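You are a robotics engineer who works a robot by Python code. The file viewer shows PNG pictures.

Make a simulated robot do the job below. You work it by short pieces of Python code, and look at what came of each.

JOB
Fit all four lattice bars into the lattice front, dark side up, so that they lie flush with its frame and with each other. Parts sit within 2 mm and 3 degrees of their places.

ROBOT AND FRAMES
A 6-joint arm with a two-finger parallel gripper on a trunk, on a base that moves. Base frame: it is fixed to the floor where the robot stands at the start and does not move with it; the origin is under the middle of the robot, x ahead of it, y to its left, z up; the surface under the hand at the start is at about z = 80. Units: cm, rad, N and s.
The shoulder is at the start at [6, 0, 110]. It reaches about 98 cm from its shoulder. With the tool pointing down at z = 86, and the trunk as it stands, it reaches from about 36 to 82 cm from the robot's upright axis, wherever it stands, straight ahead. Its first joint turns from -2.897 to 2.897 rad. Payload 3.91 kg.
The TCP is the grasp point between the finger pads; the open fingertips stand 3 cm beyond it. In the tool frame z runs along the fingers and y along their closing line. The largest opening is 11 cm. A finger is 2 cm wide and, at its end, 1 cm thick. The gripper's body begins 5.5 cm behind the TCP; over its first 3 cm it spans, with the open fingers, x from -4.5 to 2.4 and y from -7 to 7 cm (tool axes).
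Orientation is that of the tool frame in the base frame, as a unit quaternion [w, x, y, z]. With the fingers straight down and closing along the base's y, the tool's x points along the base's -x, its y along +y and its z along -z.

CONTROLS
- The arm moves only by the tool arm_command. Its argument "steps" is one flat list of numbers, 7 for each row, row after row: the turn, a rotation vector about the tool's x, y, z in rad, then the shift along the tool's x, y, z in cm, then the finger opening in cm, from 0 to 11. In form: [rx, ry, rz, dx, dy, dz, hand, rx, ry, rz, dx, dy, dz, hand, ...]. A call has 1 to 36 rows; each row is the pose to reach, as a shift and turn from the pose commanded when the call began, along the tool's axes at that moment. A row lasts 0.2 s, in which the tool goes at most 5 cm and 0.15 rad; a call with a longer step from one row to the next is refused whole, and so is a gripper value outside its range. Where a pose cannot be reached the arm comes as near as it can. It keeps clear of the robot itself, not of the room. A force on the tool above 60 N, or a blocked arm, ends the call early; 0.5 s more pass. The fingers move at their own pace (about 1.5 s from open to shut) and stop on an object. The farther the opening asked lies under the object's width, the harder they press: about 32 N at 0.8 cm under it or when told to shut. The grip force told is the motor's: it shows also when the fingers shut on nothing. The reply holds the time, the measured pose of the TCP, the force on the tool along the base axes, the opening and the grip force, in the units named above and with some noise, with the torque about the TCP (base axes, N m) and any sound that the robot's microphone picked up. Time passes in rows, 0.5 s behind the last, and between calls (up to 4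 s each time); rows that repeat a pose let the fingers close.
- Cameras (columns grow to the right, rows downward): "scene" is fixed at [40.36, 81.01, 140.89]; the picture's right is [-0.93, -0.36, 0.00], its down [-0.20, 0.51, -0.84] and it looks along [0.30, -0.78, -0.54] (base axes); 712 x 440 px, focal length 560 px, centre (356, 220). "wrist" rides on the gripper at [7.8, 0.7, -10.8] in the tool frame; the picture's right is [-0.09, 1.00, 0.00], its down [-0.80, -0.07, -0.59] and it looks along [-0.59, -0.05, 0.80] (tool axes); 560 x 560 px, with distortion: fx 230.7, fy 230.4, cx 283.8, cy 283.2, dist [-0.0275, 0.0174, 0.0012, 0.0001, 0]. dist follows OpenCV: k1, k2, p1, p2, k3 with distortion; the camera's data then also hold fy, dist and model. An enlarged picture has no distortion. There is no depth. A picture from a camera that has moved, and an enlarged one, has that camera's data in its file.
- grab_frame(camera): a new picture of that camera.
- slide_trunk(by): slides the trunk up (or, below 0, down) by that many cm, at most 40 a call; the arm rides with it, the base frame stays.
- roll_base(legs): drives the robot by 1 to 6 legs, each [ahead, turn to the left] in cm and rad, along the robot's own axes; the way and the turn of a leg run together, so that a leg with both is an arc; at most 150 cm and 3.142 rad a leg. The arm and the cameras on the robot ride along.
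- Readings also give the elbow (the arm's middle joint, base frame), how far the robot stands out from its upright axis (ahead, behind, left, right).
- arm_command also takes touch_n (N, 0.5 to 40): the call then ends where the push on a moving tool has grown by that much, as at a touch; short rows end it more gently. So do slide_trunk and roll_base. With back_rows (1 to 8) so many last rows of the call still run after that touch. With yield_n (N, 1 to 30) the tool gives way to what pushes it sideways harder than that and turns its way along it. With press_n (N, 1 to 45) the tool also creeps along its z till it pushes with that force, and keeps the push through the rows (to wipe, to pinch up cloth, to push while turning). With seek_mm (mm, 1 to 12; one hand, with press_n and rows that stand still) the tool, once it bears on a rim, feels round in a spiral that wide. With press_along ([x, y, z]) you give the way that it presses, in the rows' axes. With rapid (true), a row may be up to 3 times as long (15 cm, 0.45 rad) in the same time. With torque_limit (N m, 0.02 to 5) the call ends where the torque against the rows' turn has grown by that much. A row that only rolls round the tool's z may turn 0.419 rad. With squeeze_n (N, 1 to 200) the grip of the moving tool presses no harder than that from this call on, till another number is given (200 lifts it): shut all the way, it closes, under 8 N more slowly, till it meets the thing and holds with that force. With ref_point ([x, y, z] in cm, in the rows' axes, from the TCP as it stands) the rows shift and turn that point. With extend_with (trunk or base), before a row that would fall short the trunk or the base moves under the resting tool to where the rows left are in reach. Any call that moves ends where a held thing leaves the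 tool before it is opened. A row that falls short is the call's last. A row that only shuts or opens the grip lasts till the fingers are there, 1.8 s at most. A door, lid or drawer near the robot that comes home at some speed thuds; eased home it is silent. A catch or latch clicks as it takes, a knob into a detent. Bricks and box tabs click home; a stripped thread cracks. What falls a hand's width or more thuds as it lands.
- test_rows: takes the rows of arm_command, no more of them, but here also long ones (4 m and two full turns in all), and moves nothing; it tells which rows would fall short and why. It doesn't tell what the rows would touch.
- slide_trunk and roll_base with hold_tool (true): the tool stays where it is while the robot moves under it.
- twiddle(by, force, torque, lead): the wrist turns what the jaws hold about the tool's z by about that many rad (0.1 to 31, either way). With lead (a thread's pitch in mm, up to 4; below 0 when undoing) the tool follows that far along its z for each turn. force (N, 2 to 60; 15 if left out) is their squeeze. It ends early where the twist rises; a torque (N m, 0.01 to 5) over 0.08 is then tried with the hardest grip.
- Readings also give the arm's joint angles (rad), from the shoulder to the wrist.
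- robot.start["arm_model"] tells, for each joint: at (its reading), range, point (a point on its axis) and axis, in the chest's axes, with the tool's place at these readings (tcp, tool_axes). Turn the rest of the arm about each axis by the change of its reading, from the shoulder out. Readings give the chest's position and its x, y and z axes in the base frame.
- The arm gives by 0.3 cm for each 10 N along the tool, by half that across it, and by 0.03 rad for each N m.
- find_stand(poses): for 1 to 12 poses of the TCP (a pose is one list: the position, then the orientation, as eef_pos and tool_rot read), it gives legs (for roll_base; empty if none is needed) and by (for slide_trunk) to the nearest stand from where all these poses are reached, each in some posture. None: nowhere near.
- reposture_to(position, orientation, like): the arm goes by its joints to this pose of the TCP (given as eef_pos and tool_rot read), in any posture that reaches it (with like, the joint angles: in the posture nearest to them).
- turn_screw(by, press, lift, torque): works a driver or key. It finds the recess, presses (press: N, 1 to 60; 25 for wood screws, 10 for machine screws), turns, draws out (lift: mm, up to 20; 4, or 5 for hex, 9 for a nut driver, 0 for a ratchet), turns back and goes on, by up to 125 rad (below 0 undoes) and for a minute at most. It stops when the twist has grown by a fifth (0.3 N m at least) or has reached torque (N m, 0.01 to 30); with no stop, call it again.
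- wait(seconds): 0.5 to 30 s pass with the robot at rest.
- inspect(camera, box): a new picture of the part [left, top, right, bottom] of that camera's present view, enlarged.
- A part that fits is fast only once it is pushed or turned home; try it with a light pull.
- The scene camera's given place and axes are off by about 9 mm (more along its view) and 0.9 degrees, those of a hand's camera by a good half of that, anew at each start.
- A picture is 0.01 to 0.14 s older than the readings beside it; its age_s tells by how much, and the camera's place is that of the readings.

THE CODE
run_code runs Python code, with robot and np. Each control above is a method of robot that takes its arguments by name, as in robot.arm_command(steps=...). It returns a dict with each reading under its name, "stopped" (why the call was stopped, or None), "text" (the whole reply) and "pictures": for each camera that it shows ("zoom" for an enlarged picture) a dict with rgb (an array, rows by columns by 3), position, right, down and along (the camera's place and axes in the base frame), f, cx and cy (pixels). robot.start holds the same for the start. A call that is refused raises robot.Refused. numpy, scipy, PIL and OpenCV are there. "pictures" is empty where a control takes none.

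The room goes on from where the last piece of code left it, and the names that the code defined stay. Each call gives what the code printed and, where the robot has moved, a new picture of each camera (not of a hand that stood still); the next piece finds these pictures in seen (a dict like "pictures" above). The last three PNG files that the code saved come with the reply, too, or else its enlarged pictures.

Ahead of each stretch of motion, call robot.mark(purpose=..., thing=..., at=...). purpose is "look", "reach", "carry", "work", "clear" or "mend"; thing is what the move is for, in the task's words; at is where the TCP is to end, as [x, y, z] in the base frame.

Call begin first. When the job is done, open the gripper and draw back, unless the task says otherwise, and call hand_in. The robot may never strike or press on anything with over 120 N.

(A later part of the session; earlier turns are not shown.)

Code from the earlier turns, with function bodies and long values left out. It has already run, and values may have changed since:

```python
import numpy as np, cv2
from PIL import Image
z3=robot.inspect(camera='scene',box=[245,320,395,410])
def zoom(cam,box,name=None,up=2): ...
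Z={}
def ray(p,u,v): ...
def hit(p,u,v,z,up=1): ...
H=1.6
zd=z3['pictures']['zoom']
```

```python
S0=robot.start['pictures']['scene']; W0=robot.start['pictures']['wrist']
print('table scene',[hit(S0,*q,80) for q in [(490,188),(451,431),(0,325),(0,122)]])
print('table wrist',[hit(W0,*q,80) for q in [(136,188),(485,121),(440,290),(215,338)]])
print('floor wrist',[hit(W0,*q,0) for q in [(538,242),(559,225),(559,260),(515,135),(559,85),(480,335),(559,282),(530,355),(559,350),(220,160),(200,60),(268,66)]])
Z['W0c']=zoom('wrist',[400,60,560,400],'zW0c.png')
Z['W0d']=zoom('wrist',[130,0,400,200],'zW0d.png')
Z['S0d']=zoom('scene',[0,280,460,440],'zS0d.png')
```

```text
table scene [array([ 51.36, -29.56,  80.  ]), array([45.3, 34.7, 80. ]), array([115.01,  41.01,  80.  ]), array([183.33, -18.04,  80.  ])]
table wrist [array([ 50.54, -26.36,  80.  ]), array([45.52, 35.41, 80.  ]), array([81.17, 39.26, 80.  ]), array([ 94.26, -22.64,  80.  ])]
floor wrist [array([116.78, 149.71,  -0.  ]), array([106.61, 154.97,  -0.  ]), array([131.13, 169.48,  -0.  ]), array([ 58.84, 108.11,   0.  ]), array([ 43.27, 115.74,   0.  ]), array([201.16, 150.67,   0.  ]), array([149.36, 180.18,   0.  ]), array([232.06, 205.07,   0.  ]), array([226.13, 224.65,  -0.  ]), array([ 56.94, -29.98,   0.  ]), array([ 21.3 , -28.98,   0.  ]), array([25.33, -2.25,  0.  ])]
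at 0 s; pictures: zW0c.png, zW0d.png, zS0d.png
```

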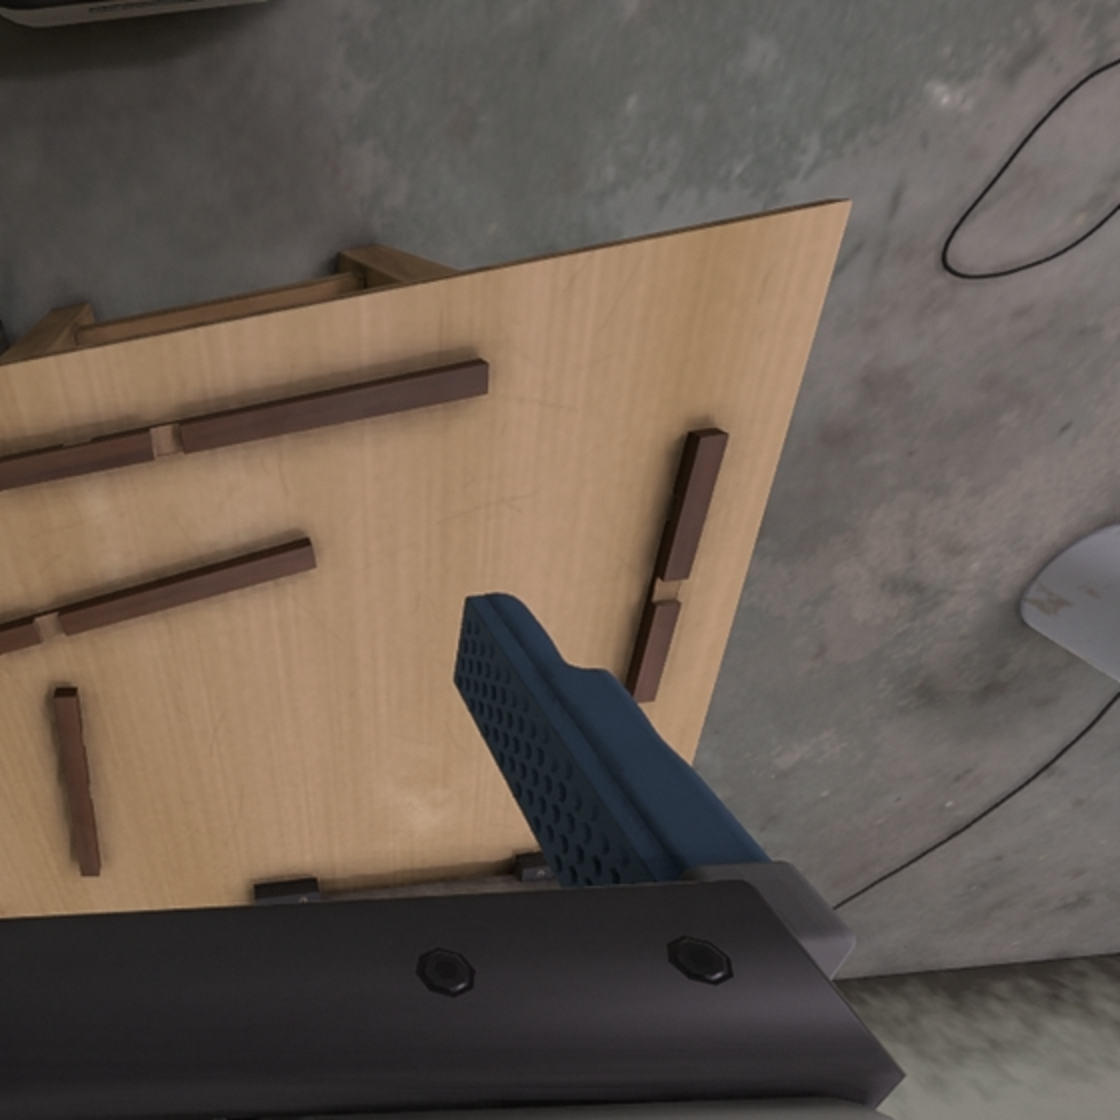

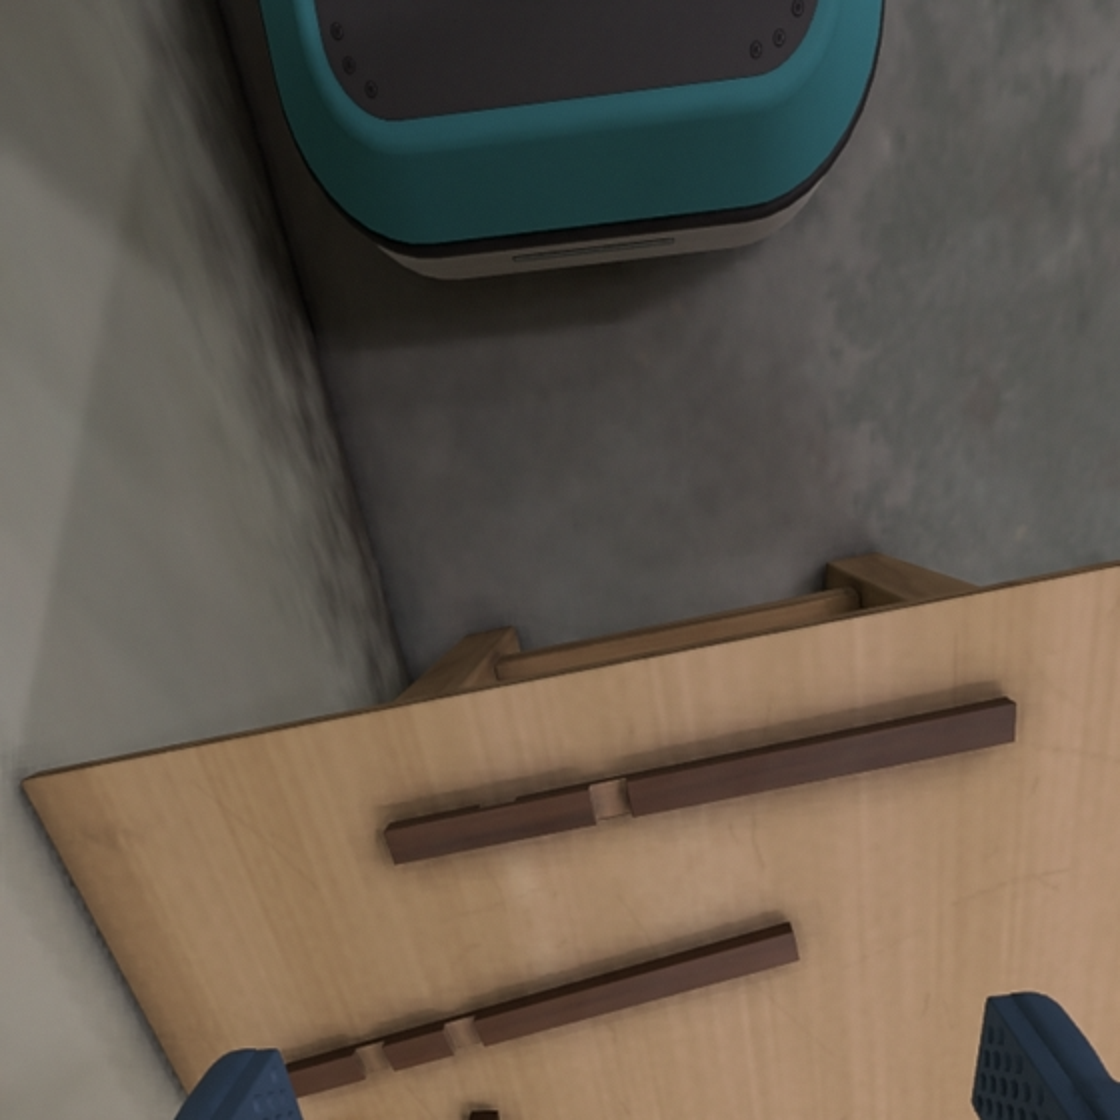

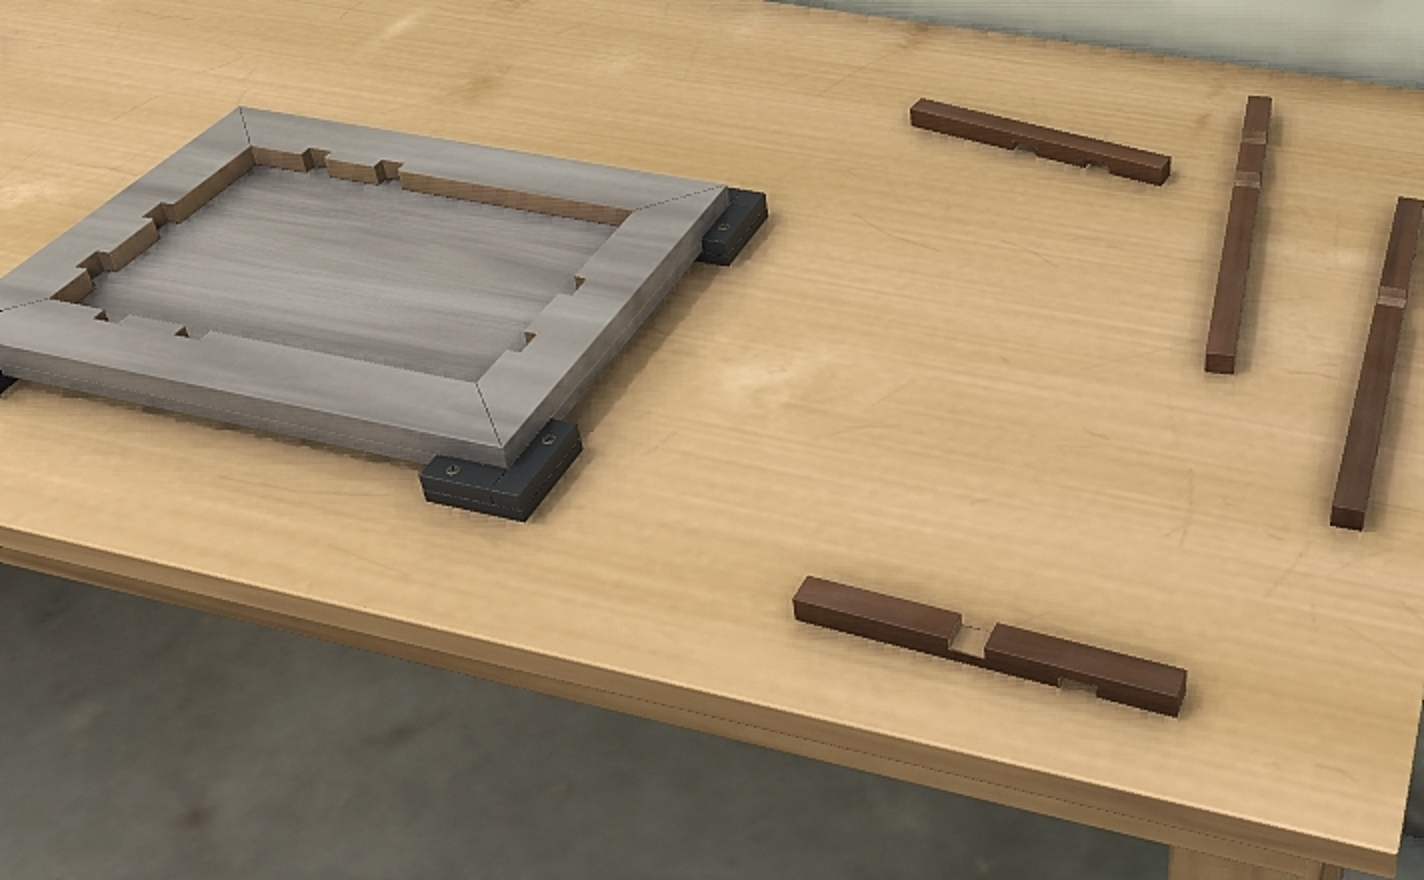

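```python
w=Z['W0d']; print({k:(v if k!='rgb' else v.shape) for k,v in w.items()})
print('wall foot',[hit(w,*q,0,2) for q in [(215,0),(265,170),(315,335),(360,520),(402,680)]])
print('legs',[hit(w,*q,0,2) for q in [(470,635),(515,628),(522,650),(826,563),(872,555),(826,590)]])
for zb in (20,25,30): print('base',zb,[hit(w,*q,zb,2) for q in [(260,0),(285,115),(325,195),(385,245),(440,256),(600,238),(770,213),(830,170),(872,90),(886,0)]])
np.set_printoptions(precision=4,suppress=True,linewidth=170)
for i in range(5):
    r=robot.grab_frame(camera='wrist'); p=r['pictures']['wrist']
    print(r.get('clock'),r.get('eef_pos'),r.get('tool_rot'),p['position'],p['right'],p['along'])
print(r.keys(), r['text'])
```

```text
{'position': array([ 41.82,   2.79, 125.87]), 'right': array([ 0.09,  1.  , -0.  ]), 'down': array([ 0.8 , -0.07,  0.59]), 'along': array([ 0.59, -0.05, -0.8 ]), 'f': 472.9, 'cx': 318.7, 'cy': 586.2, 'age_s': 0.041, 'rgb': (560, 560, 3)}
wall foot [array([  5.85, -30.81,   0.  ]), array([ 16.22, -29.79,   0.  ]), array([ 27.88, -28.5 ,   0.  ]), array([ 43.22, -28.  ,   0.  ]), array([ 59.1 , -27.11,   0.  ])]
legs [array([ 55.16, -18.11,   0.  ]), array([ 54.92, -12.77,   0.  ]), array([ 57.22, -12.32,   0.  ]), array([51.68, 22.99,  0.  ]), array([51.37, 28.08,  0.  ]), array([54.28, 23.07,  0.  ])]
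base 20 [array([ 11.86, -22.21,  20.  ]), array([ 17.57, -22.16,  20.  ]), array([ 22.04, -20.34,  20.  ]), array([ 25.25, -16.32,  20.  ]), array([ 26.27, -12.03,  20.  ]), array([26.36,  1.01, 20.  ]), array([26.13, 14.63, 20.  ]), array([24.14, 19.31, 20.  ]), array([20.19, 22.32, 20.  ]), array([15.84, 23.07, 20.  ])]
base 25 [array([ 13.27, -21.03,  25.  ]), array([ 18.71, -20.98,  25.  ]), array([ 22.98, -19.24,  25.  ]), array([ 26.03, -15.42,  25.  ]), array([ 27.01, -11.33,  25.  ]), array([27.09,  1.09, 25.  ]), array([26.87, 14.07, 25.  ]), array([24.98, 18.53, 25.  ]), array([21.21, 21.4 , 25.  ]), array([17.06, 22.12, 25.  ])]
base 30 [array([ 14.69, -19.85,  30.  ]), array([ 19.86, -19.8 ,  30.  ]), array([ 23.91, -18.15,  30.  ]), array([ 26.82, -14.51,  30.  ]), array([ 27.74, -10.63,  30.  ]), array([27.82,  1.18, 30.  ]), array([27.61, 13.52, 30.  ]), array([25.81, 17.75, 30.  ]), array([22.23, 20.48, 30.  ]), array([18.29, 21.16, 30.  ])]
None None None [ 41.82   2.79 125.87] [ 0.0874  0.9961 -0.0007] [ 0.5922 -0.0525 -0.8041]
None None None [ 41.82   2.79 125.87] [ 0.0874  0.9961 -0.0007] [ 0.5922 -0.0525 -0.8041]
None None None [ 41.82   2.79 125.87] [ 0.0874  0.9961 -0.0007] [ 0.5922 -0.0525 -0.8041]
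None None None [ 41.82   2.79 125.87] [ 0.0874  0.9961 -0.0007] [ 0.5922 -0.0525 -0.8041]
None None None [ 41.82   2.79 125.87] [ 0.0874  0.9961 -0.0007] [ 0.5922 -0.0525 -0.8041]
dict_keys(['stopped', 'text', 'taken', 'pictures']) taken
at 0 s; pictures: none, as the robot has not moved
```

```python
src=r'''
import numpy as np, cv2
from PIL import Image
from scipy.spatial.transform import Rotation as Rot
from scipy.optimize import least_squares
from scipy.ndimage import map_coordinates, gaussian_filter
def rv(v): return Rot.from_rotvec(v).as_matrix()
def Rz(a): c,s=np.cos(a),np.sin(a); return np.array([[c,-s,0],[s,c,0],[0,0,1.]])
def q2R(q): return Rot.from_quat([q[1],q[2],q[3],q[0]]).as_matrix()
def R2q(R): x,y,z,w=Rot.from_matrix(R).as_quat(); return [w,x,y,z]
def ortho(R): u,s,vt=np.linalg.svd(R); return u@vt
def camRp(p): return ortho(np.array([p['right'],p['down'],p['along']],float).T),np.array(p['position'],float)
P={}; PRI={}
def setp(k,v,sig=None,mean=None):
    P[k]=np.atleast_1d(np.array(v,float)).copy()
    if sig is not None: PRI[k]=((P[k].copy() if mean is None else np.array(mean,float)),np.ones_like(P[k])*np.array(sig,float))
NOTCH={'B':(1,1),'A':(-1,1),'D':(-1,1),'C':(-1,-1)}
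def bar_dims(n,Q):
    Ll,Ls,w,h,nw=Q['bd']; s1,s2,l1,l2=Q['np']
    return (Ll,w,h,nw,s1,s2) if n in 'AB' else (Ls,w,h,nw,l1,l2)
def bar_geo(n,Q):
    L,w,h,nw,n1,n2=bar_dims(n,Q); k1,k2=NOTCH[n]
    xs=[-L/2,n2-nw/2,n2+nw/2,n1-nw/2,n1+nw/2,L/2]; ks=[0,k2,0,k1,0]
    E=[];Bx=[]
    for i,k in enumerate(ks):
        x0,x1=xs[i],xs[i+1]; z0=h/2 if k==-1 else 0; z1=h/2 if k==1 else h
        Bx.append([[x0,-w/2,z0],[x1,w/2,z1]])
        for y in(-w/2,w/2):
            if k!=1: E.append([[x0,y,z1],[x1,y,z1]])
            if k!=-1: E.append([[x0,y,z0],[x1,y,z0]])
        if k==1:
            for x in(x0,x1): E.append([[x,-w/2,h],[x,w/2,h]])
        if k==-1:
            for x in(x0,x1):
                for y in(-w/2,w/2): E.append([[x,y,0],[x,y,h/2]])
    for x in(-L/2,L/2):
        for z in(0,h): E.append([[x,-w/2,z],[x,w/2,z]])
        for y in(-w/2,w/2): E.append([[x,y,0],[x,y,h]])
    return np.array(E),np.array(Bx)
def frame_geo(Q):
    a,b,r,pd,pw=Q['fd']; s1,s2,l1,l2=Q['np']; h=Q['bd'][3]
    E=[];Bx=[]
    def side(tr,half,o,n1,n2):
        xs=[-half,n2-pw/2,n2+pw/2,n1-pw/2,n1+pw/2,half]
        for i in range(5):
            oo=o+pd*(i%2); x0,x1=xs[i],xs[i+1]
            E.append([tr(x0,oo,0),tr(x1,oo,0)])
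            if i%2:
                for x in(x0,x1): E.append([tr(x,o,0),tr(x,oo,0)])
            c=np.array([tr(x0-r*(i==0),oo,-h),tr(x1+r*(i==4),o+r,0)]); Bx.append([c.min(0),c.max(0)])
        E.append([tr(-half-r,o+r,0),tr(half+r,o+r,0)])
    for s in(1,-1):
        side(lambda x,y,z:[x,s*y,z],a,b,s1,s2); side(lambda x,y,z:[s*y,x,z],b,a,l1,l2)
    return np.array(E),np.array(Bx)
def geo(n,Q): return frame_geo(Q) if n=='F' else bar_geo(n,Q)
STOPS={}; MOUNT={}
def tool_pose(st,Q):
    R,p=STOPS[st]; d=Q['st_'+st]; return rv(d[:3])@R,p+d[3:]
def cam_pose(v,Q):
    if v['cam']=='scene':
        d=Q['sc']; return v['R']@rv(d[:3]),v['p']+v['R']@d[3:]
    R,p=tool_pose(v['stop'],Q); d=Q['wc']; Rm,pm=MOUNT['R'],MOUNT['p']
    return R@Rm@rv(d[:3]),p+R@(pm+d[3:])
FLIP=np.diag([1.,-1,-1])
def obj_pose(key,v,Q):
    # key: 'F', 'B0' (on table), 'Bh' (in hand), 'Bp' (placed; in frame axes)
    q=Q[key]
    if key=='F': return Rz(q[3])@rv([q[4],q[5],0]),q[:3]
    if key[1]=='0': return Rz(q[2]),np.array([q[0],q[1],Q['tz'][0]])
    if key[1]=='h':
        R,p=tool_pose(v['stop'],Q); return R@FLIP@Rz(q[3])@rv([q[4],q[5],0]),p+R@q[:3]
    if key[1]=='p':
        R,p=obj_pose('F',v,Q); return R@Rz(q[3])@rv([q[4],q[5],0]),p+R@q[:3]
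def proj(v,X,Rp):
    c=(X-Rp[1])@Rp[0]; return np.stack([v['f']*c[...,0]/c[...,2]+v['cx'],v['f']*c[...,1]/c[...,2]+v['cy']],-1),c[...,2]
VIEWS={}
def add_view(name,z,cam,stop,objs,width=None,use=None):
    R,p=camRp(z)
    VIEWS[name]=dict(name=name,rgb=z['rgb'],img=np.stack([gaussian_filter(z['rgb'][...,i].astype(float),.9) for i in range(3)]),f=z['f'],cx=z['cx'],cy=z['cy'],cam=cam,stop=stop,R=R,p=p,objs=list(objs),use=list(use or objs),width=width,pts=[],obs={})
    return VIEWS[name]
def blocked(o,X,Bx,eps=.03):
    d=X-o; dist=np.linalg.norm(d,axis=1); d=d/dist[:,None]; d=np.where(abs(d)<1e-9,1e-9,d)
    t0=(Bx[None,:,0]+.005-o)/d[:,None]; t1=(Bx[None,:,1]-.005-o)/d[:,None]
    tn=np.minimum(t0,t1).max(2); tf=np.maximum(t0,t1).min(2)
    return ((tn<tf)&(tn<dist[:,None]-eps)&(tf>0)).any(1)
def grip_boxes(wd):
    B=[[[-4.8,-7.3,-9],[2.65,7.3,-5.2]]]
    for s in(1,-1):
        for (hx,t,z0,z1) in((1.2,1.35,0,3.15),(1.35,2.2,-5.5,0)):
            y=sorted([s*(wd/2-.12),s*(wd/2+t)]); B.append([[-hx,y[0],z0],[hx,y[1],z1]])
    return np.array(B,float)
def samples(v,key,Q,step=7):
    Rp=cam_pose(v,Q); E,_=geo(key[0],Q); R,p=obj_pose(key,v,Q); W=E@R.T+p
    idx=[];ts=[]; dist=np.linalg.norm(W.mean(1)-Rp[1],axis=1)
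    for i,e in enumerate(W):
        L=np.linalg.norm(e[1]-e[0]); st=step*dist[i]/v['f']
        if L>3: st*=2.5
        n=int(np.clip(L/st,2,120)); m=min(.2,.15/L*1.0); t=m+(1-2*m)*(np.arange(n)+.5)/n
        idx+=[i]*n; ts+=list(t)
    idx=np.array(idx);ts=np.array(ts); X=W[idx,0]+(W[idx,1]-W[idx,0])*ts[:,None]
    uv,zc=proj(v,X,Rp); Hh,Ww=v['rgb'].shape[:2]
    ok=(zc>2)&(uv[:,0]>8)&(uv[:,0]<Ww-8)&(uv[:,1]>8)&(uv[:,1]<Hh-8)
    idx,ts,X,uv=idx[ok],ts[ok],X[ok],uv[ok]
    if not len(idx): return None
    ok=np.ones(len(idx),bool)
    for k in v['objs']:
        Ro,po=obj_pose(k,v,Q); ok&=~blocked((Rp[1]-po)@Ro,(X-po)@Ro,geo(k[0],Q)[1])
    if v['width'] is not None:
        Ro,po=tool_pose(v['stop'],Q); ok&=~blocked((Rp[1]-po)@Ro,(X-po)@Ro,grip_boxes(v['width']))
    idx,ts,X,uv=idx[ok],ts[ok],X[ok],uv[ok]
    if not len(idx): return None
    d=W[idx,1]-W[idx,0]; d/=np.linalg.norm(d,axis=1)[:,None]
    t=proj(v,X+.02*d,Rp)[0]-uv; t/=np.linalg.norm(t,axis=1)[:,None]
    return idx,ts,uv,np.stack([-t[:,1],t[:,0]],1),t,np.linalg.norm(X-Rp[1],axis=1)
def match(v,rng,Q=None,gmin=3.5):
    Q=Q or P; v['obs']={}
    for key in v['use']:
        s=samples(v,key,Q)
        if s is None: continue
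        idx,ts,uv,n,t,dist=s; rp=np.maximum(rng*v['f']/dist,2.5)
        M=int(min(60,rp.max()))+2; o=np.arange(-M,M+.01,.5); prof=0
        for k in(-2,-1,0,1,2):
            pts=uv[:,None]+n[:,None]*o[None,:,None]+k*t[:,None]-.5
            prof=prof+np.stack([map_coordinates(c,[pts[...,1],pts[...,0]],order=1,mode='nearest') for c in v['img']])/5
        g=np.linalg.norm(prof[:,:,2:]-prof[:,:,:-2],axis=0); oo=o[1:-1]
        lm=np.zeros_like(g,bool); lm[:,1:-1]=(g[:,1:-1]>=g[:,2:])&(g[:,1:-1]>g[:,:-2])
        sc=np.sqrt(g)*lm*(g>gmin)*(abs(oo)[None]<=rp[:,None])*np.exp(-.5*(oo[None]/(.7*rp[:,None]))**2)
        j=sc.argmax(1); r=np.arange(len(j)); ok=sc[r,j]>0; j=np.clip(j,1,len(oo)-2)
        a,b,c=g[r,j-1],g[r,j],g[r,j+1]; off=oo[j]+.25*(a-c)/np.minimum(a-2*b+c,-1e-6)
        sig=np.sqrt(.8**2+(.02*v['f']/dist)**2)*np.clip(np.sqrt(14/np.maximum(b,1)),1,2.5)
        if ok.sum(): v['obs'][key]=dict(idx=idx[ok],ts=ts[ok],uv=(uv+n*off[:,None])[ok],n=n[ok],sig=sig[ok],dist=dist[ok])
def vres(v,Q,G):
    Rp=cam_pose(v,Q); out=[]
    for key,o in v['obs'].items():
        if key[0] not in G: G[key[0]]=geo(key[0],Q)[0]
        E=G[key[0]]; R,p=obj_pose(key,v,Q); X=(E[o['idx'],0]+(E[o['idx'],1]-E[o['idx'],0])*o['ts'][:,None])@R.T+p
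        out.append(((proj(v,X,Rp)[0]-o['uv'])*o['n']).sum(1)/o['sig'])
    for key,fn,uv in v['pts']:
        R,p=obj_pose(key,v,Q); out.append((proj(v,R@np.array(fn(Q))+p,Rp)[0]-uv)/2)
    return np.concatenate(out) if out else np.zeros(0)
def deps(v): return set(['bd','np','fd','tz','F']+v['use']+[k for k,_,_ in v['pts']]+(['sc'] if v['cam']=='scene' else ['wc'])+['st_'+str(v['stop'])])
EXTRA=[]
def solve(views,keys,iters=4,c=1.5,wt=.35):
    vs=[VIEWS[n] for n in views]; sl={};n=0
    for k in keys: sl[k]=slice(n,n+len(P[k])); n+=len(P[k])
    for it in range(iters):
        G={}; r0=[vres(v,P,G) for v in vs]; J=[np.zeros((len(r),n)) for r in r0]
        e0=[np.atleast_1d(f(P)) for f in EXTRA]; Je=[np.zeros((len(e),n)) for e in e0]
        for k in keys:
            for i in range(len(P[k])):
                Q=dict(P); Q[k]=P[k].copy(); Q[k][i]+=1e-5; G2={} if k in('bd','np','fd') else G
                for m,v in enumerate(vs):
                    if k in deps(v) and len(r0[m]): J[m][:,sl[k].start+i]=(vres(v,Q,G2)-r0[m])/1e-5
                for m,f in enumerate(EXTRA): Je[m][:,sl[k].start+i]=(np.atleast_1d(f(Q))-e0[m])/1e-5
        r=np.concatenate(r0); J=np.vstack(J); dx=np.zeros(n)
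        for inner in range(6):
            w=wt**2/(1+((r+J@dx)/c)**2); A=J.T@(J*w[:,None]); b=J.T@(w*r)
            for e,j in zip(e0,Je): A+=j.T@j; b+=j.T@e
            for k in keys:
                if k in PRI:
                    m,s=PRI[k]; A[sl[k],sl[k]]+=np.diag(1/s**2); b[sl[k]]+=(P[k]-m)/s**2
            A+=1e-4*np.eye(n); dx=-np.linalg.solve(A,b)
        for k in keys: P[k]=P[k]+dx[sl[k]]
    C=np.linalg.inv(A); return {k:np.sqrt(np.diag(C))[sl[k]] for k in keys},(C,sl)
def fit(views,keys,rngs=(.4,.2,.1,.08),rematch=None,show=True):
    for rg in rngs:
        for n in (views if rematch is None else rematch): match(VIEWS[n],rg)
        sd,C=solve(views,keys,iters=2)
    if show:
        for k in keys: print(k,P[k],'+-',sd[k])
        print({n:(len(r),round(float(np.median(abs(r))),2)) for n in views for r in [vres(VIEWS[n],P,{})] if len(r)})
    return C
def draw(name,fn,up=2):
    v=VIEWS[name]; im=cv2.resize(v['rgb'],None,fx=up,fy=up,interpolation=cv2.INTER_CUBIC)
    for key in v['objs']:
        s=samples(v,key,P,step=3)
        if s is None: continue
        for u in s[2]: cv2.circle(im,(int((u[0]*up-.5)*8),int((u[1]*up-.5)*8)),8,(0,255,0) if key=='F' else (0,255,255),-1,cv2.LINE_AA,3)
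    for o in v['obs'].values():
        for u in o['uv']: cv2.circle(im,(int((u[0]*up-.5)*8),int((u[1]*up-.5)*8)),9,(255,0,0),-1,cv2.LINE_AA,3)
    if fn: Image.fromarray(im).save(fn)
    return im
'''
open('vis.py','w').write(src); exec(src)
s=robot.start
Rt=q2R(s['tool_rot']); pt=np.array(s['eef_pos']); Rc,pc=camRp(W0)
MOUNT['R']=Rt.T@Rc; MOUNT['p']=Rt.T@(pc-pt); print(MOUNT)
STOPS['0']=(Rt,pt); setp('st_0',np.zeros(6),[.003]*3+[.06]*3)
setp('sc',np.zeros(6),[.012]*3+[.7,.7,1.2]); setp('wc',np.zeros(6),[.008]*3+[.4,.4,.6])
setp('tz',80,.7); setp('bd',[29,18.6,1.6,1.4,1.76],[1,1,.2,.3,.2]); setp('np',[9.1,3.7,4.7,-.65],1); setp('fd',[13.6,8.5,4.0,.8,1.72],[1,1,.5,.3,.2])
setp('A0',[53.5,2.8,-1.46]); setp('B0',[64.7,-6.5,-1.354]); setp('C0',[80.3,-10.7,3.08]); setp('D0',[65.2,31.3,-3.087])
setp('F',[110.7,19.5,83.6,.092,0,0],[5,5,2,.1,.0005,.0005])
all0=['A0','B0','C0','D0','F']
for n in('C','AB1','AB2','F1','F2','F3'): add_view('s'+n,Z[n],'scene','0',all0)
add_view('sD',zd,'scene','0',all0)
for n in('W0','W0b'): add_view(n,Z[n],'wrist','0',all0,width=11,use=all0[:4])
def bp(view,key,sx,sy,sz,u,v,up=2):
    def fn(Q): L,w,h=bar_dims(key[0],Q)[:3]; return [sx*L/2,sy*w/2,sz*h]
    VIEWS[view]['pts'].append((key,fn,np.array([u+.5,v+.5])/up))
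for a in [('sAB1','B0',1,1,1,372,71),('sAB1','B0',1,-1,1,453,77),('sAB2','B0',-1,1,1,277,211),('sAB2','B0',-1,-1,1,377,220),('sAB2','B0',-1,1,0,274,279),('sAB2','B0',-1,-1,0,375,288),
 ('W0','B0',-1,-1,1,736,478),('W0','B0',-1,1,1,744,516),('W0','B0',-1,-1,0,731,465),
 ('sAB1','A0',1,1,1,893,421),('sAB1','A0',1,-1,1,982,433),('sAB2','A0',-1,1,1,716,740),('sAB2','A0',-1,-1,1,827,758),('sAB2','A0',-1,1,0,709,811),('sAB2','A0',-1,-1,0,821,830),
 ('W0','A0',1,-1,1,183,344),('W0','A0',1,1,1,198,387),('W0','A0',-1,-1,1,1036,171),('W0','A0',-1,1,1,1034,221),
 ('sC','C0',-1,1,1,213,270),('sC','C0',-1,-1,1,170,313),('sC','C0',1,-1,1,1147,544),('sC','C0',1,1,1,1186,499),('sC','C0',-1,-1,0,174,378),('sC','C0',1,-1,0,1148,613),
 ('W0','C0',1,1,1,297,738),('W0','C0',1,-1,1,336,737),('W0','C0',-1,1,1,343,1041),('W0','C0',-1,-1,1,374,1041),
 ('sD','D0',-1,1,1,76,109,1),('sD','D0',-1,-1,1,52,146,1),('sD','D0',1,1,1,657,254,1),('sD','D0',1,-1,1,645,294,1),('sD','D0',-1,-1,0,57,178,1),('sD','D0',1,-1,0,641,327,1),
 ('W0b','D0',1,1,1,667,145),('W0b','D0',1,-1,1,765,132),('W0b','D0',-1,-1,1,512,1035),('W0b','D0',1,1,0,623,126)]: bp(*a)
def fp(view,fn,u,v,up=2): VIEWS[view]['pts'].append(('F',fn,np.array([u+.5,v+.5])/up))
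def cor(sx,sy,o): return lambda Q:[sx*(Q['fd'][0]+o*Q['fd'][2]),sy*(Q['fd'][1]+o*Q['fd'][2]),0]
def pS(i,e,sy,d): return lambda Q:[Q['np'][i]+e*Q['fd'][4]/2,sy*(Q['fd'][1]+d*Q['fd'][3]),0]
def pL(i,e,sx,d): return lambda Q:[sx*(Q['fd'][0]+d*Q['fd'][3]),Q['np'][2+i]+e*Q['fd'][4]/2,0]
for a in [('sF1',cor(1,-1,1),331,181),('sF1',cor(1,-1,0),375,336),('sF2',cor(1,1,0),190,447),('sF3',cor(-1,-1,1),1038,77),('sF3',cor(-1,-1,0),820,137),('sF3',cor(-1,1,0),447,545),('sF3',cor(-1,1,1),508,697),
 ('sF1',pS(0,1,-1,0),570,367),('sF1',pS(0,1,-1,1),604,343),('sF1',pS(0,-1,-1,0),662,383),('sF1',pS(1,1,-1,0),853,414),('sF1',pS(1,-1,-1,0),947,431),
 ('sF2',pL(1,-1,1,0),678,81),('sF2',pL(1,1,1,0),596,139),('sF2',pL(0,-1,1,0),424,270),('sF2',pL(0,1,1,0),337,333),('sF2',pS(0,1,1,0),403,492),('sF2',pS(1,-1,1,0),822,574),('sF3',pL(1,-1,-1,0),680,293),('sF3',pL(0,1,-1,0),520,467)]: fp(*a)
EXTRA.append(lambda Q:[(2*(Q['fd'][0]+Q['fd'][3])-Q['bd'][0]-.15)/.06,(2*(Q['fd'][1]+Q['fd'][3])-Q['bd'][1]-.15)/.06])
K0=['sc','wc','st_0','tz','bd','np','fd']+all0; V0=list(VIEWS)
sd,_=solve(V0,K0,iters=6,c=30,wt=1)
np.set_printoptions(precision=3,suppress=True,linewidth=170)
for k in K0: print(k,P[k])
for v in VIEWS.values(): v['pts_old']=v['pts']; v['pts']=[]
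_=fit(V0,K0,rngs=(.25,.15,.1))
draw('W0','d1.png');draw('sF2','d2.png');_=draw('sAB1','d3.png')
```

```text
{'R': array([[-0.0894, -0.8009, -0.5921],
       [ 0.996 , -0.0714, -0.0537],
       [ 0.0007, -0.5945,  0.8041]]), 'p': array([  7.8284,   0.8057, -10.86  ])}
sc [-0.007  0.002  0.001 -0.325  0.182  0.296]
wc [ 0.     0.    -0.005  0.096 -0.045 -0.204]
st_0 [-0.     0.     0.001 -0.002 -0.001  0.002]
tz [80.004]
bd [28.57  18.409  1.578  1.36   1.76 ]
np [ 8.953  3.672  4.698 -0.61 ]
fd [13.524  8.442  4.022  0.836  1.722]
A0 [53.301  4.021 -1.462]
B0 [64.28  -5.03  -1.359]
C0 [79.691 -9.202  3.082]
D0 [65.005 31.981 -3.089]
F [110.393  19.86   83.      0.089   0.     -0.   ]
sc [-0.008  0.002  0.001 -0.308  0.105  0.225] +- [0.001 0.005 0.003 0.517 0.399 0.853]
wc [ 0.     0.    -0.005  0.093 -0.036 -0.159] +- [0.005 0.005 0.005 0.368 0.381 0.438]
st_0 [-0.     0.     0.001 -0.002 -0.001  0.002] +- [0.003 0.003 0.003 0.06  0.06  0.06 ]
tz [79.994] +- [0.486]
bd [28.615 18.441  1.602  1.357  1.729] +- [0.294 0.19  0.019 0.022 0.034]
np [ 8.97   3.678  4.663 -0.616] +- [0.098 0.046 0.055 0.023]
fd [13.524  8.432  4.098  0.857  1.67 ] +- [0.141 0.089 0.046 0.023 0.042]
A0 [53.294  4.03  -1.461] +- [0.415 0.421 0.006]
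B0 [64.286 -5.034 -1.358] +- [0.476 0.466 0.006]
C0 [79.695 -9.184  3.083] +- [0.577 0.515 0.007]
D0 [65.025 31.983 -3.091] +- [0.437 0.469 0.006]
F [110.477  19.859  82.937   0.089  -0.      0.   ] +- [0.782 0.602 0.492 0.006 0.    0.   ]
{'sC': (145, 0.25), 'sAB1': (258, 0.22), 'sAB2': (190, 0.29), 'sF1': (107, 0.19), 'sF2': (151, 0.19), 'sF3': (129, 0.1), 'sD': (164, 0.06), 'W0': (177, 0.17), 'W0b': (76, 0.35)}
at 0 s; pictures: d1.png, d2.png, d3.png
```

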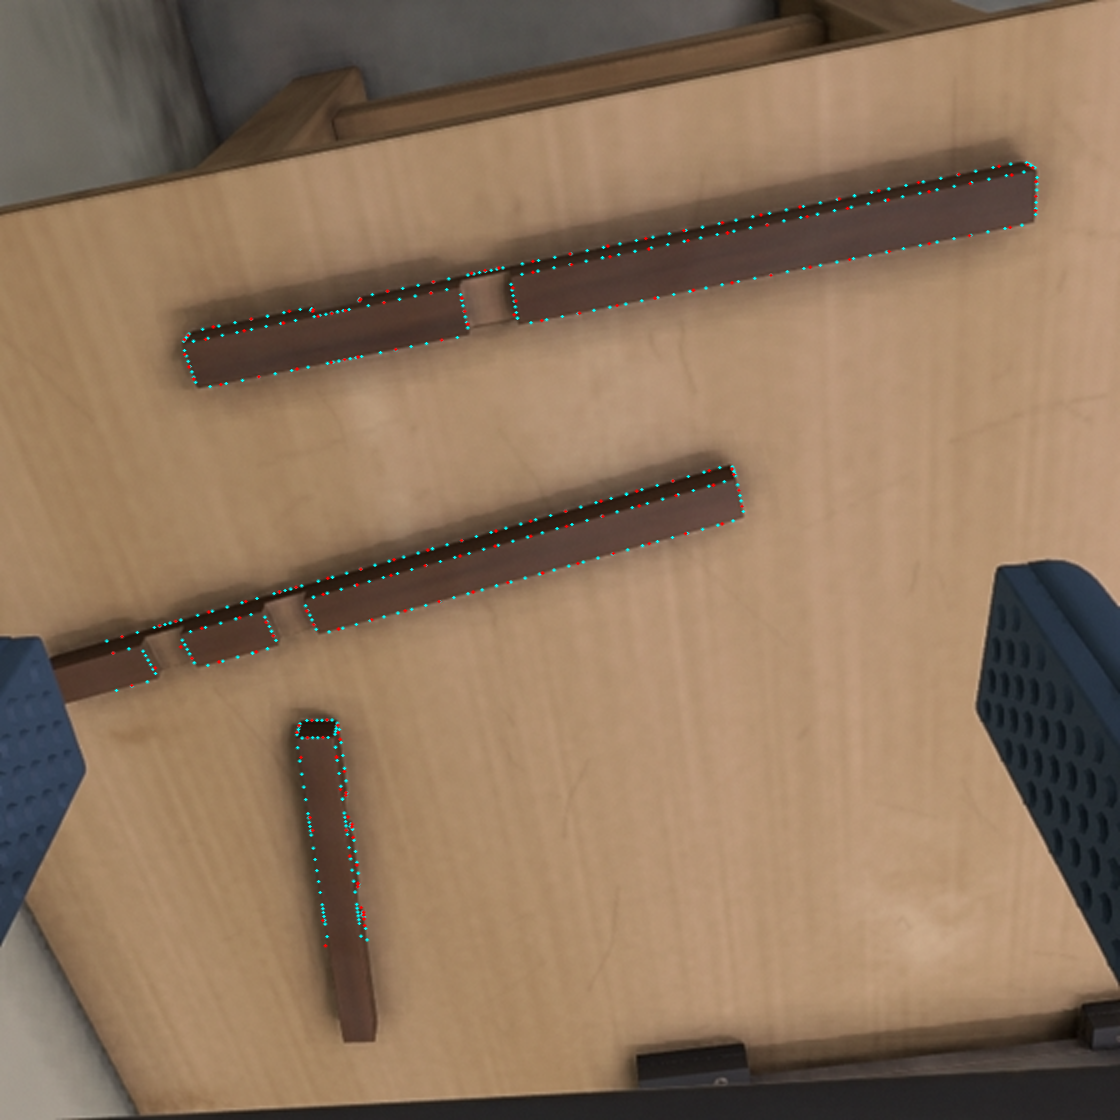

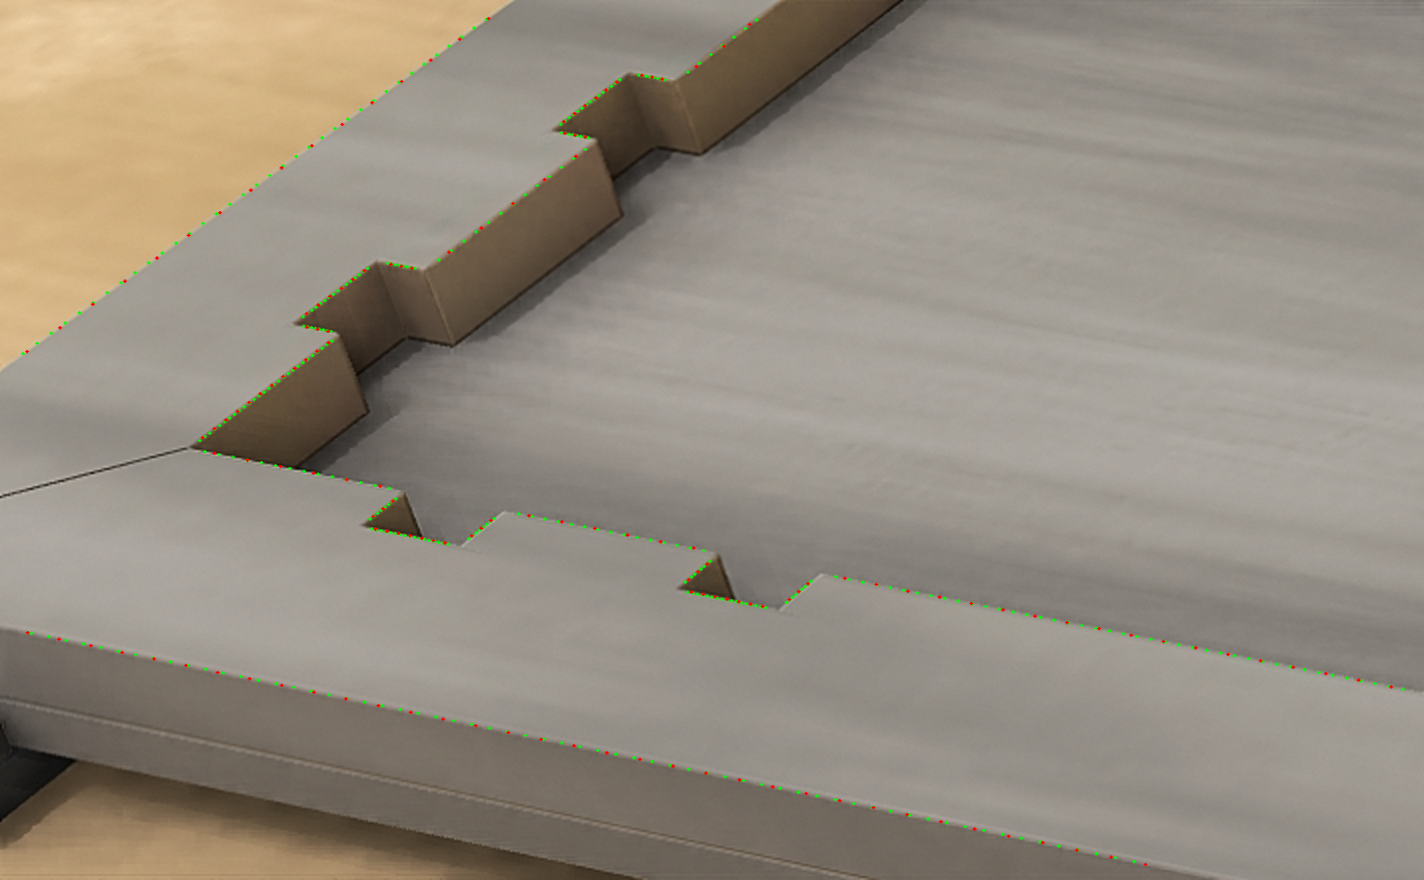

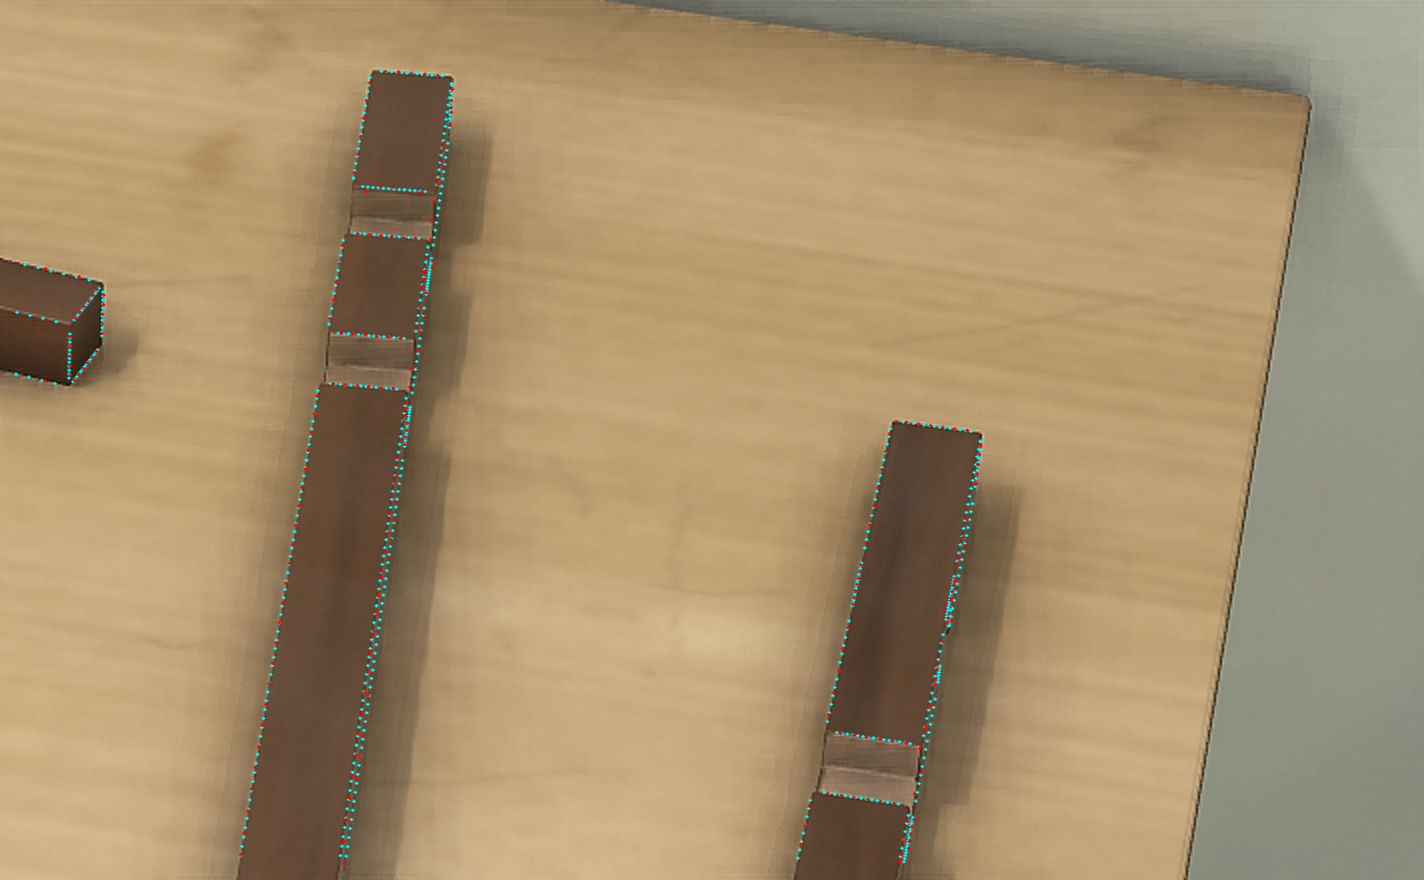

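```python
src2=r'''
LAST={}
def note(r):
    LAST.clear(); LAST.update(r); return r
def cur(): return q2R(LAST['tool_rot']),np.array(LAST['eef_pos'],float)
def Rdown(yaw): return Rz(yaw)@FLIP   # tool x points along yaw
def yawof(R): return np.arctan2(R[1,0],R[0,0])
def rows_from(poses,R0,p0):
    out=[]
    for R,p,g in poses: out+=list(Rot.from_matrix(R0.T@R).as_rotvec())+list(R0.T@(p-p0))+[float(g)]
    return [float(x) for x in out]
def path(R0,p0,pts,R1,g0,g1,dyaw=None,turn=(0,1),gs=(0,.8),vmax=4.2,wmax=.135,rad=6,acc=3.):
    W=[np.array(p0,float)]+[np.array(p,float) for p in pts]; D=[W[0]]
    for i in range(1,len(W)-1):
        a,b,c=W[i-1],W[i],W[i+1]; la,lc=np.linalg.norm(b-a),np.linalg.norm(c-b)
        ra=min(rad,la*(.6 if i==1 else .5)); rc=min(rad*1.5,lc*(.6 if i==len(W)-2 else .5))
        s=b+(a-b)/la*ra; e=b+(c-b)/lc*rc
        D+=[(1-t)**2*s+2*t*(1-t)*b+t*t*e for t in np.linspace(0,1,20)]
    D=np.array(D+[W[-1]]); L=np.r_[0,np.cumsum(np.linalg.norm(np.diff(D,axis=0),axis=1))]+1e-9*np.arange(len(D))
    u=np.linspace(0,1,600); X=np.stack([np.interp(u*L[-1],L,D[:,i]) for i in range(3)],1)
    if dyaw is None: dyaw=(yawof(R1)-yawof(R0)+np.pi)%(2*np.pi)-np.pi
    res=Rot.from_matrix(R1@(Rz(dyaw)@R0).T).as_rotvec()
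    def ramp(u,ab):
        t=np.clip((u-ab[0])/(ab[1]-ab[0]),0,1); return .5*t+.5*(3*t*t-2*t**3)
    f=ramp(u,turn); ang=abs(dyaw)+np.linalg.norm(res)
    c=np.r_[0,np.cumsum(((np.diff(u)*L[-1]/vmax)**4+(np.diff(f)*ang/wmax)**4)**.25+1e-9)]
    T=c[-1]; n=max(2,int(np.ceil(T+acc))); k=np.arange(n)+.5; v=np.minimum(1,np.minimum(k,n-k)/acc); s=np.cumsum(v)/v.sum()*T
    uu=np.interp(s,c,u); out=[]
    for x in uu:
        ff=ramp(x,turn); out.append((rv(res*ff)@Rz(dyaw*ff)@R0,np.array([np.interp(x,u,X[:,i]) for i in range(3)]),g0+(g1-g0)*ramp(x,gs)))
    return out
def show(r):
    print({k:r.get(k) for k in('stopped','clock','eef_pos','tool_rot','wrist_force','wrist_torque','gripper_width','grasp_force','joint angles','robot x, y, heading','chest position')})
    ex=[l for l in r['text'].split('\n') if l.split(':')[0] not in('clock','eef_pos','tool_rot','wrist_force','wrist_torque','gripper_width','grasp_force','joint angles','robot x, y, heading','chest position','chest axes','elbow','stands out','trunk travel left (down, up)')]
    if ex: print(ex)
def run(poses,**kw):
    R0,p0=cur(); r=note(robot.arm_command(steps=rows_from(poses,R0,p0),**kw)); show(r); return r
def new_stop(name):
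    w=robot.grab_frame(camera='wrist')['pictures']['wrist']; Rc,pc=camRp(w)
    R=Rc@MOUNT['R'].T; p=pc-R@MOUNT['p']; STOPS[name]=(R,p); setp('st_'+name,np.zeros(6),[.003]*3+[.06]*3)
    Rr,pr=cur(); print('stop',name,p,'yaw',round(yawof(R),4),'z',R[:,2],'vs readings',p-pr,Rot.from_matrix(R@Rr.T).as_rotvec())
    return w
def snap(name,cam,box,stop,objs,use=None,width=None):
    z=robot.inspect(camera=cam,box=[int(round(b)) for b in box])['pictures']['zoom']
    return add_view(name,z,cam,stop,objs,width=LAST['gripper_width'] if width is None else width,use=use)
'''
open('mot.py','w').write(src2); exec(src2)
note(robot.start)
def grasp_pose(n,xg,flip,z):
    q=P[n+'0']; return Rdown(q[2]+np.pi*flip),np.array([q[0]+xg*np.cos(q[2]),q[1]+xg*np.sin(q[2]),z])
def slot(n):
    s1,s2,l1,l2=P['np']; return {'B':([0,l1],0),'A':([0,l2],0),'D':([s1,0],np.pi/2),'C':([s2,0],np.pi/2)}[n]
def place_pose(n,xg,flip,dz):
    xy,a=slot(n); F=P['F']; c=F[:3]+Rz(F[3])@np.array([*xy,0]); y=F[3]+a
    return Rdown(y+np.pi*flip),c+np.array([xg*np.cos(y),xg*np.sin(y),dz])
G={'B':(-.4,1),'D':(1.8,0),'A':(0,1),'C':(2.0,0)}
for n in 'BDAC': print(n,grasp_pose(n,*G[n],83.3)[1],place_pose(n,*G[n],2)[1])
Rg,pg=grasp_pose('B',*G['B'],83.3); R0,p0=cur()
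ps=path(R0,p0,[pg+[0,0,16],pg+[0,0,7]],Rg,11,4.5,turn=(0,.9)); print(len(ps))
print(robot.test_rows(steps=rows_from(ps+[(Rg,pg,4.5)],R0,p0))['text'])
# reach test for far poses, as seen from a stand at the table's long side
def test_from(stand,R,p):
    x,y,h=stand; Rr=Rz(-h)@R; pr=Rz(-h)@(p-[x,y,0]); 
    return np.round(pr,1),robot.find_stand(poses=[[float(v) for v in list(pr)+R2q(Rr)]])['text']
for stand in [(88,68.5,-1.482),(93,69,-1.482)]:
    for n in 'DAC':
        print(stand,n,test_from(stand,*grasp_pose(n,*G[n],83.3)),test_from(stand,*grasp_pose(n,*G[n],93))[1])
```

```text
B [64.202 -4.643 83.3  ] [109.665  24.469  84.937]
D [63.227 31.892 83.3  ] [119.252  22.446  84.937]
A [53.294  4.03  83.3  ] [110.531  19.245  84.937]
C [77.699 -9.066 83.3  ] [113.964  22.177  84.937]
15
every row is in reach
(88, 68.5, -1.482) D (array([ 34.3, -27.9,  83.3]), 'legs: []\nby: 0.0') legs: []
by: 0.0
(88, 68.5, -1.482) A (array([ 61.1, -40.3,  83.3]), 'legs: [[7.5, 0.0]]\nby: 0.0') legs: [[7.5, 0.0]]
by: 0.0
(88, 68.5, -1.482) C (array([ 76.3, -17.1,  83.3]), 'legs: [[15.0, 0.0]]\nby: 0.0') legs: [[15.0, 0.0]]
by: 0.0
(93, 69, -1.482) D (array([ 34.3, -32.9,  83.3]), 'legs: []\nby: 0.0') legs: []
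by: 0.0
(93, 69, -1.482) A (array([ 61.2, -45.3,  83.3]), 'legs: [[15.0, 0.0]]\nby: 0.0') legs: [[15.0, 0.0]]
by: 0.0
(93, 69, -1.482) C (array([ 76.4, -22.2,  83.3]), 'legs: [[15.0, 0.0]]\nby: 0.0') legs: [[15.0, 0.0]]
by: 0.0
at 0 s; pictures: scene, wrist
```

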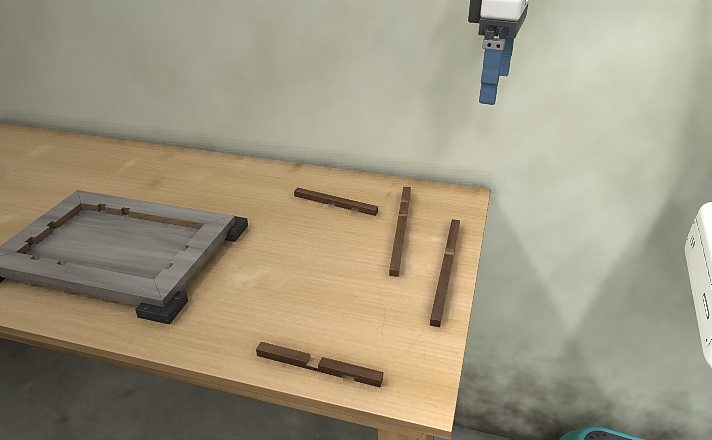

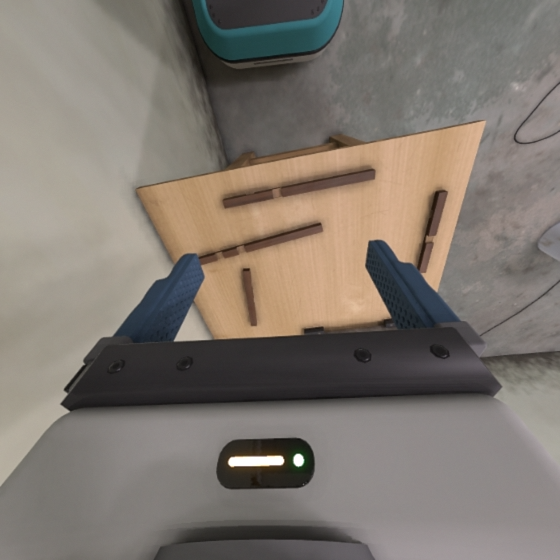

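```python
def test_at(stand,R,p):
    x,y,h=stand; Rr=Rz(-h)@R; pr=Rz(-h)@(p-[x,y,0]); R0,p0=cur()
    ps=path(R0,p0,[pr+[0,0,10],pr],Rr,11,11,vmax=8,wmax=.3,rad=1)
    return np.round(pr,1),round(float(np.hypot(pr[0]-6,pr[1])),1),len(ps),robot.test_rows(steps=rows_from(ps,R0,p0))['text']
for stand in [(85,67.5,-1.55),(88,68.5,-1.482),(93,69,-1.482),(96,69,-1.482)]:
    for n in 'DAC': print(stand,n,test_at(stand,*grasp_pose(n,*G[n],83.3)))
for n in 'BDAC': print(n,test_at((88,68.5,-1.482),*place_pose(n,*G[n],2)))
```

```text
(85, 67.5, -1.55) D (array([ 35.1, -22.5,  83.3]), 36.8, 10, 'every row is in reach')
(85, 67.5, -1.55) A (array([ 62.8, -33. ,  83.3]), 65.7, 10, 'every row is in reach')
(85, 67.5, -1.55) C (array([76.4, -8.9, 83.3]), 71.0, 10, 'every row is in reach')
(88, 68.5, -1.482) D (array([ 34.3, -27.9,  83.3]), 39.7, 10, 'every row is in reach')
(88, 68.5, -1.482) A (array([ 61.1, -40.3,  83.3]), 68.3, 11, 'every row is in reach')
(88, 68.5, -1.482) C (array([ 76.3, -17.1,  83.3]), 72.4, 10, 'every row is in reach')
(93, 69, -1.482) D (array([ 34.3, -32.9,  83.3]), 43.4, 11, 'every row is in reach')
(93, 69, -1.482) A (array([ 61.2, -45.3,  83.3]), 71.4, 11, 'every row is in reach')
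(93, 69, -1.482) C (array([ 76.4, -22.2,  83.3]), 73.8, 10, 'every row is in reach')
(96, 69, -1.482) D (array([ 34.1, -35.9,  83.3]), 45.6, 11, 'every row is in reach')
(96, 69, -1.482) A (array([ 60.9, -48.3,  83.3]), 73.1, 12, 'every row is in reach')
(96, 69, -1.482) C (array([ 76.1, -25.2,  83.3]), 74.5, 11, 'every row is in reach')
B (array([45.8, 17.7, 84.9]), 43.5, 9, 'every row is in reach')
D (array([48.6, 27. , 84.9]), 50.5, 9, 'every row is in reach')
A (array([51.1, 18.1, 84.9]), 48.5, 9, 'every row is in reach')
C (array([48.4, 21.8, 84.9]), 47.7, 8, 'every row is in reach')
at 0 s; pictures: scene, wrist
```

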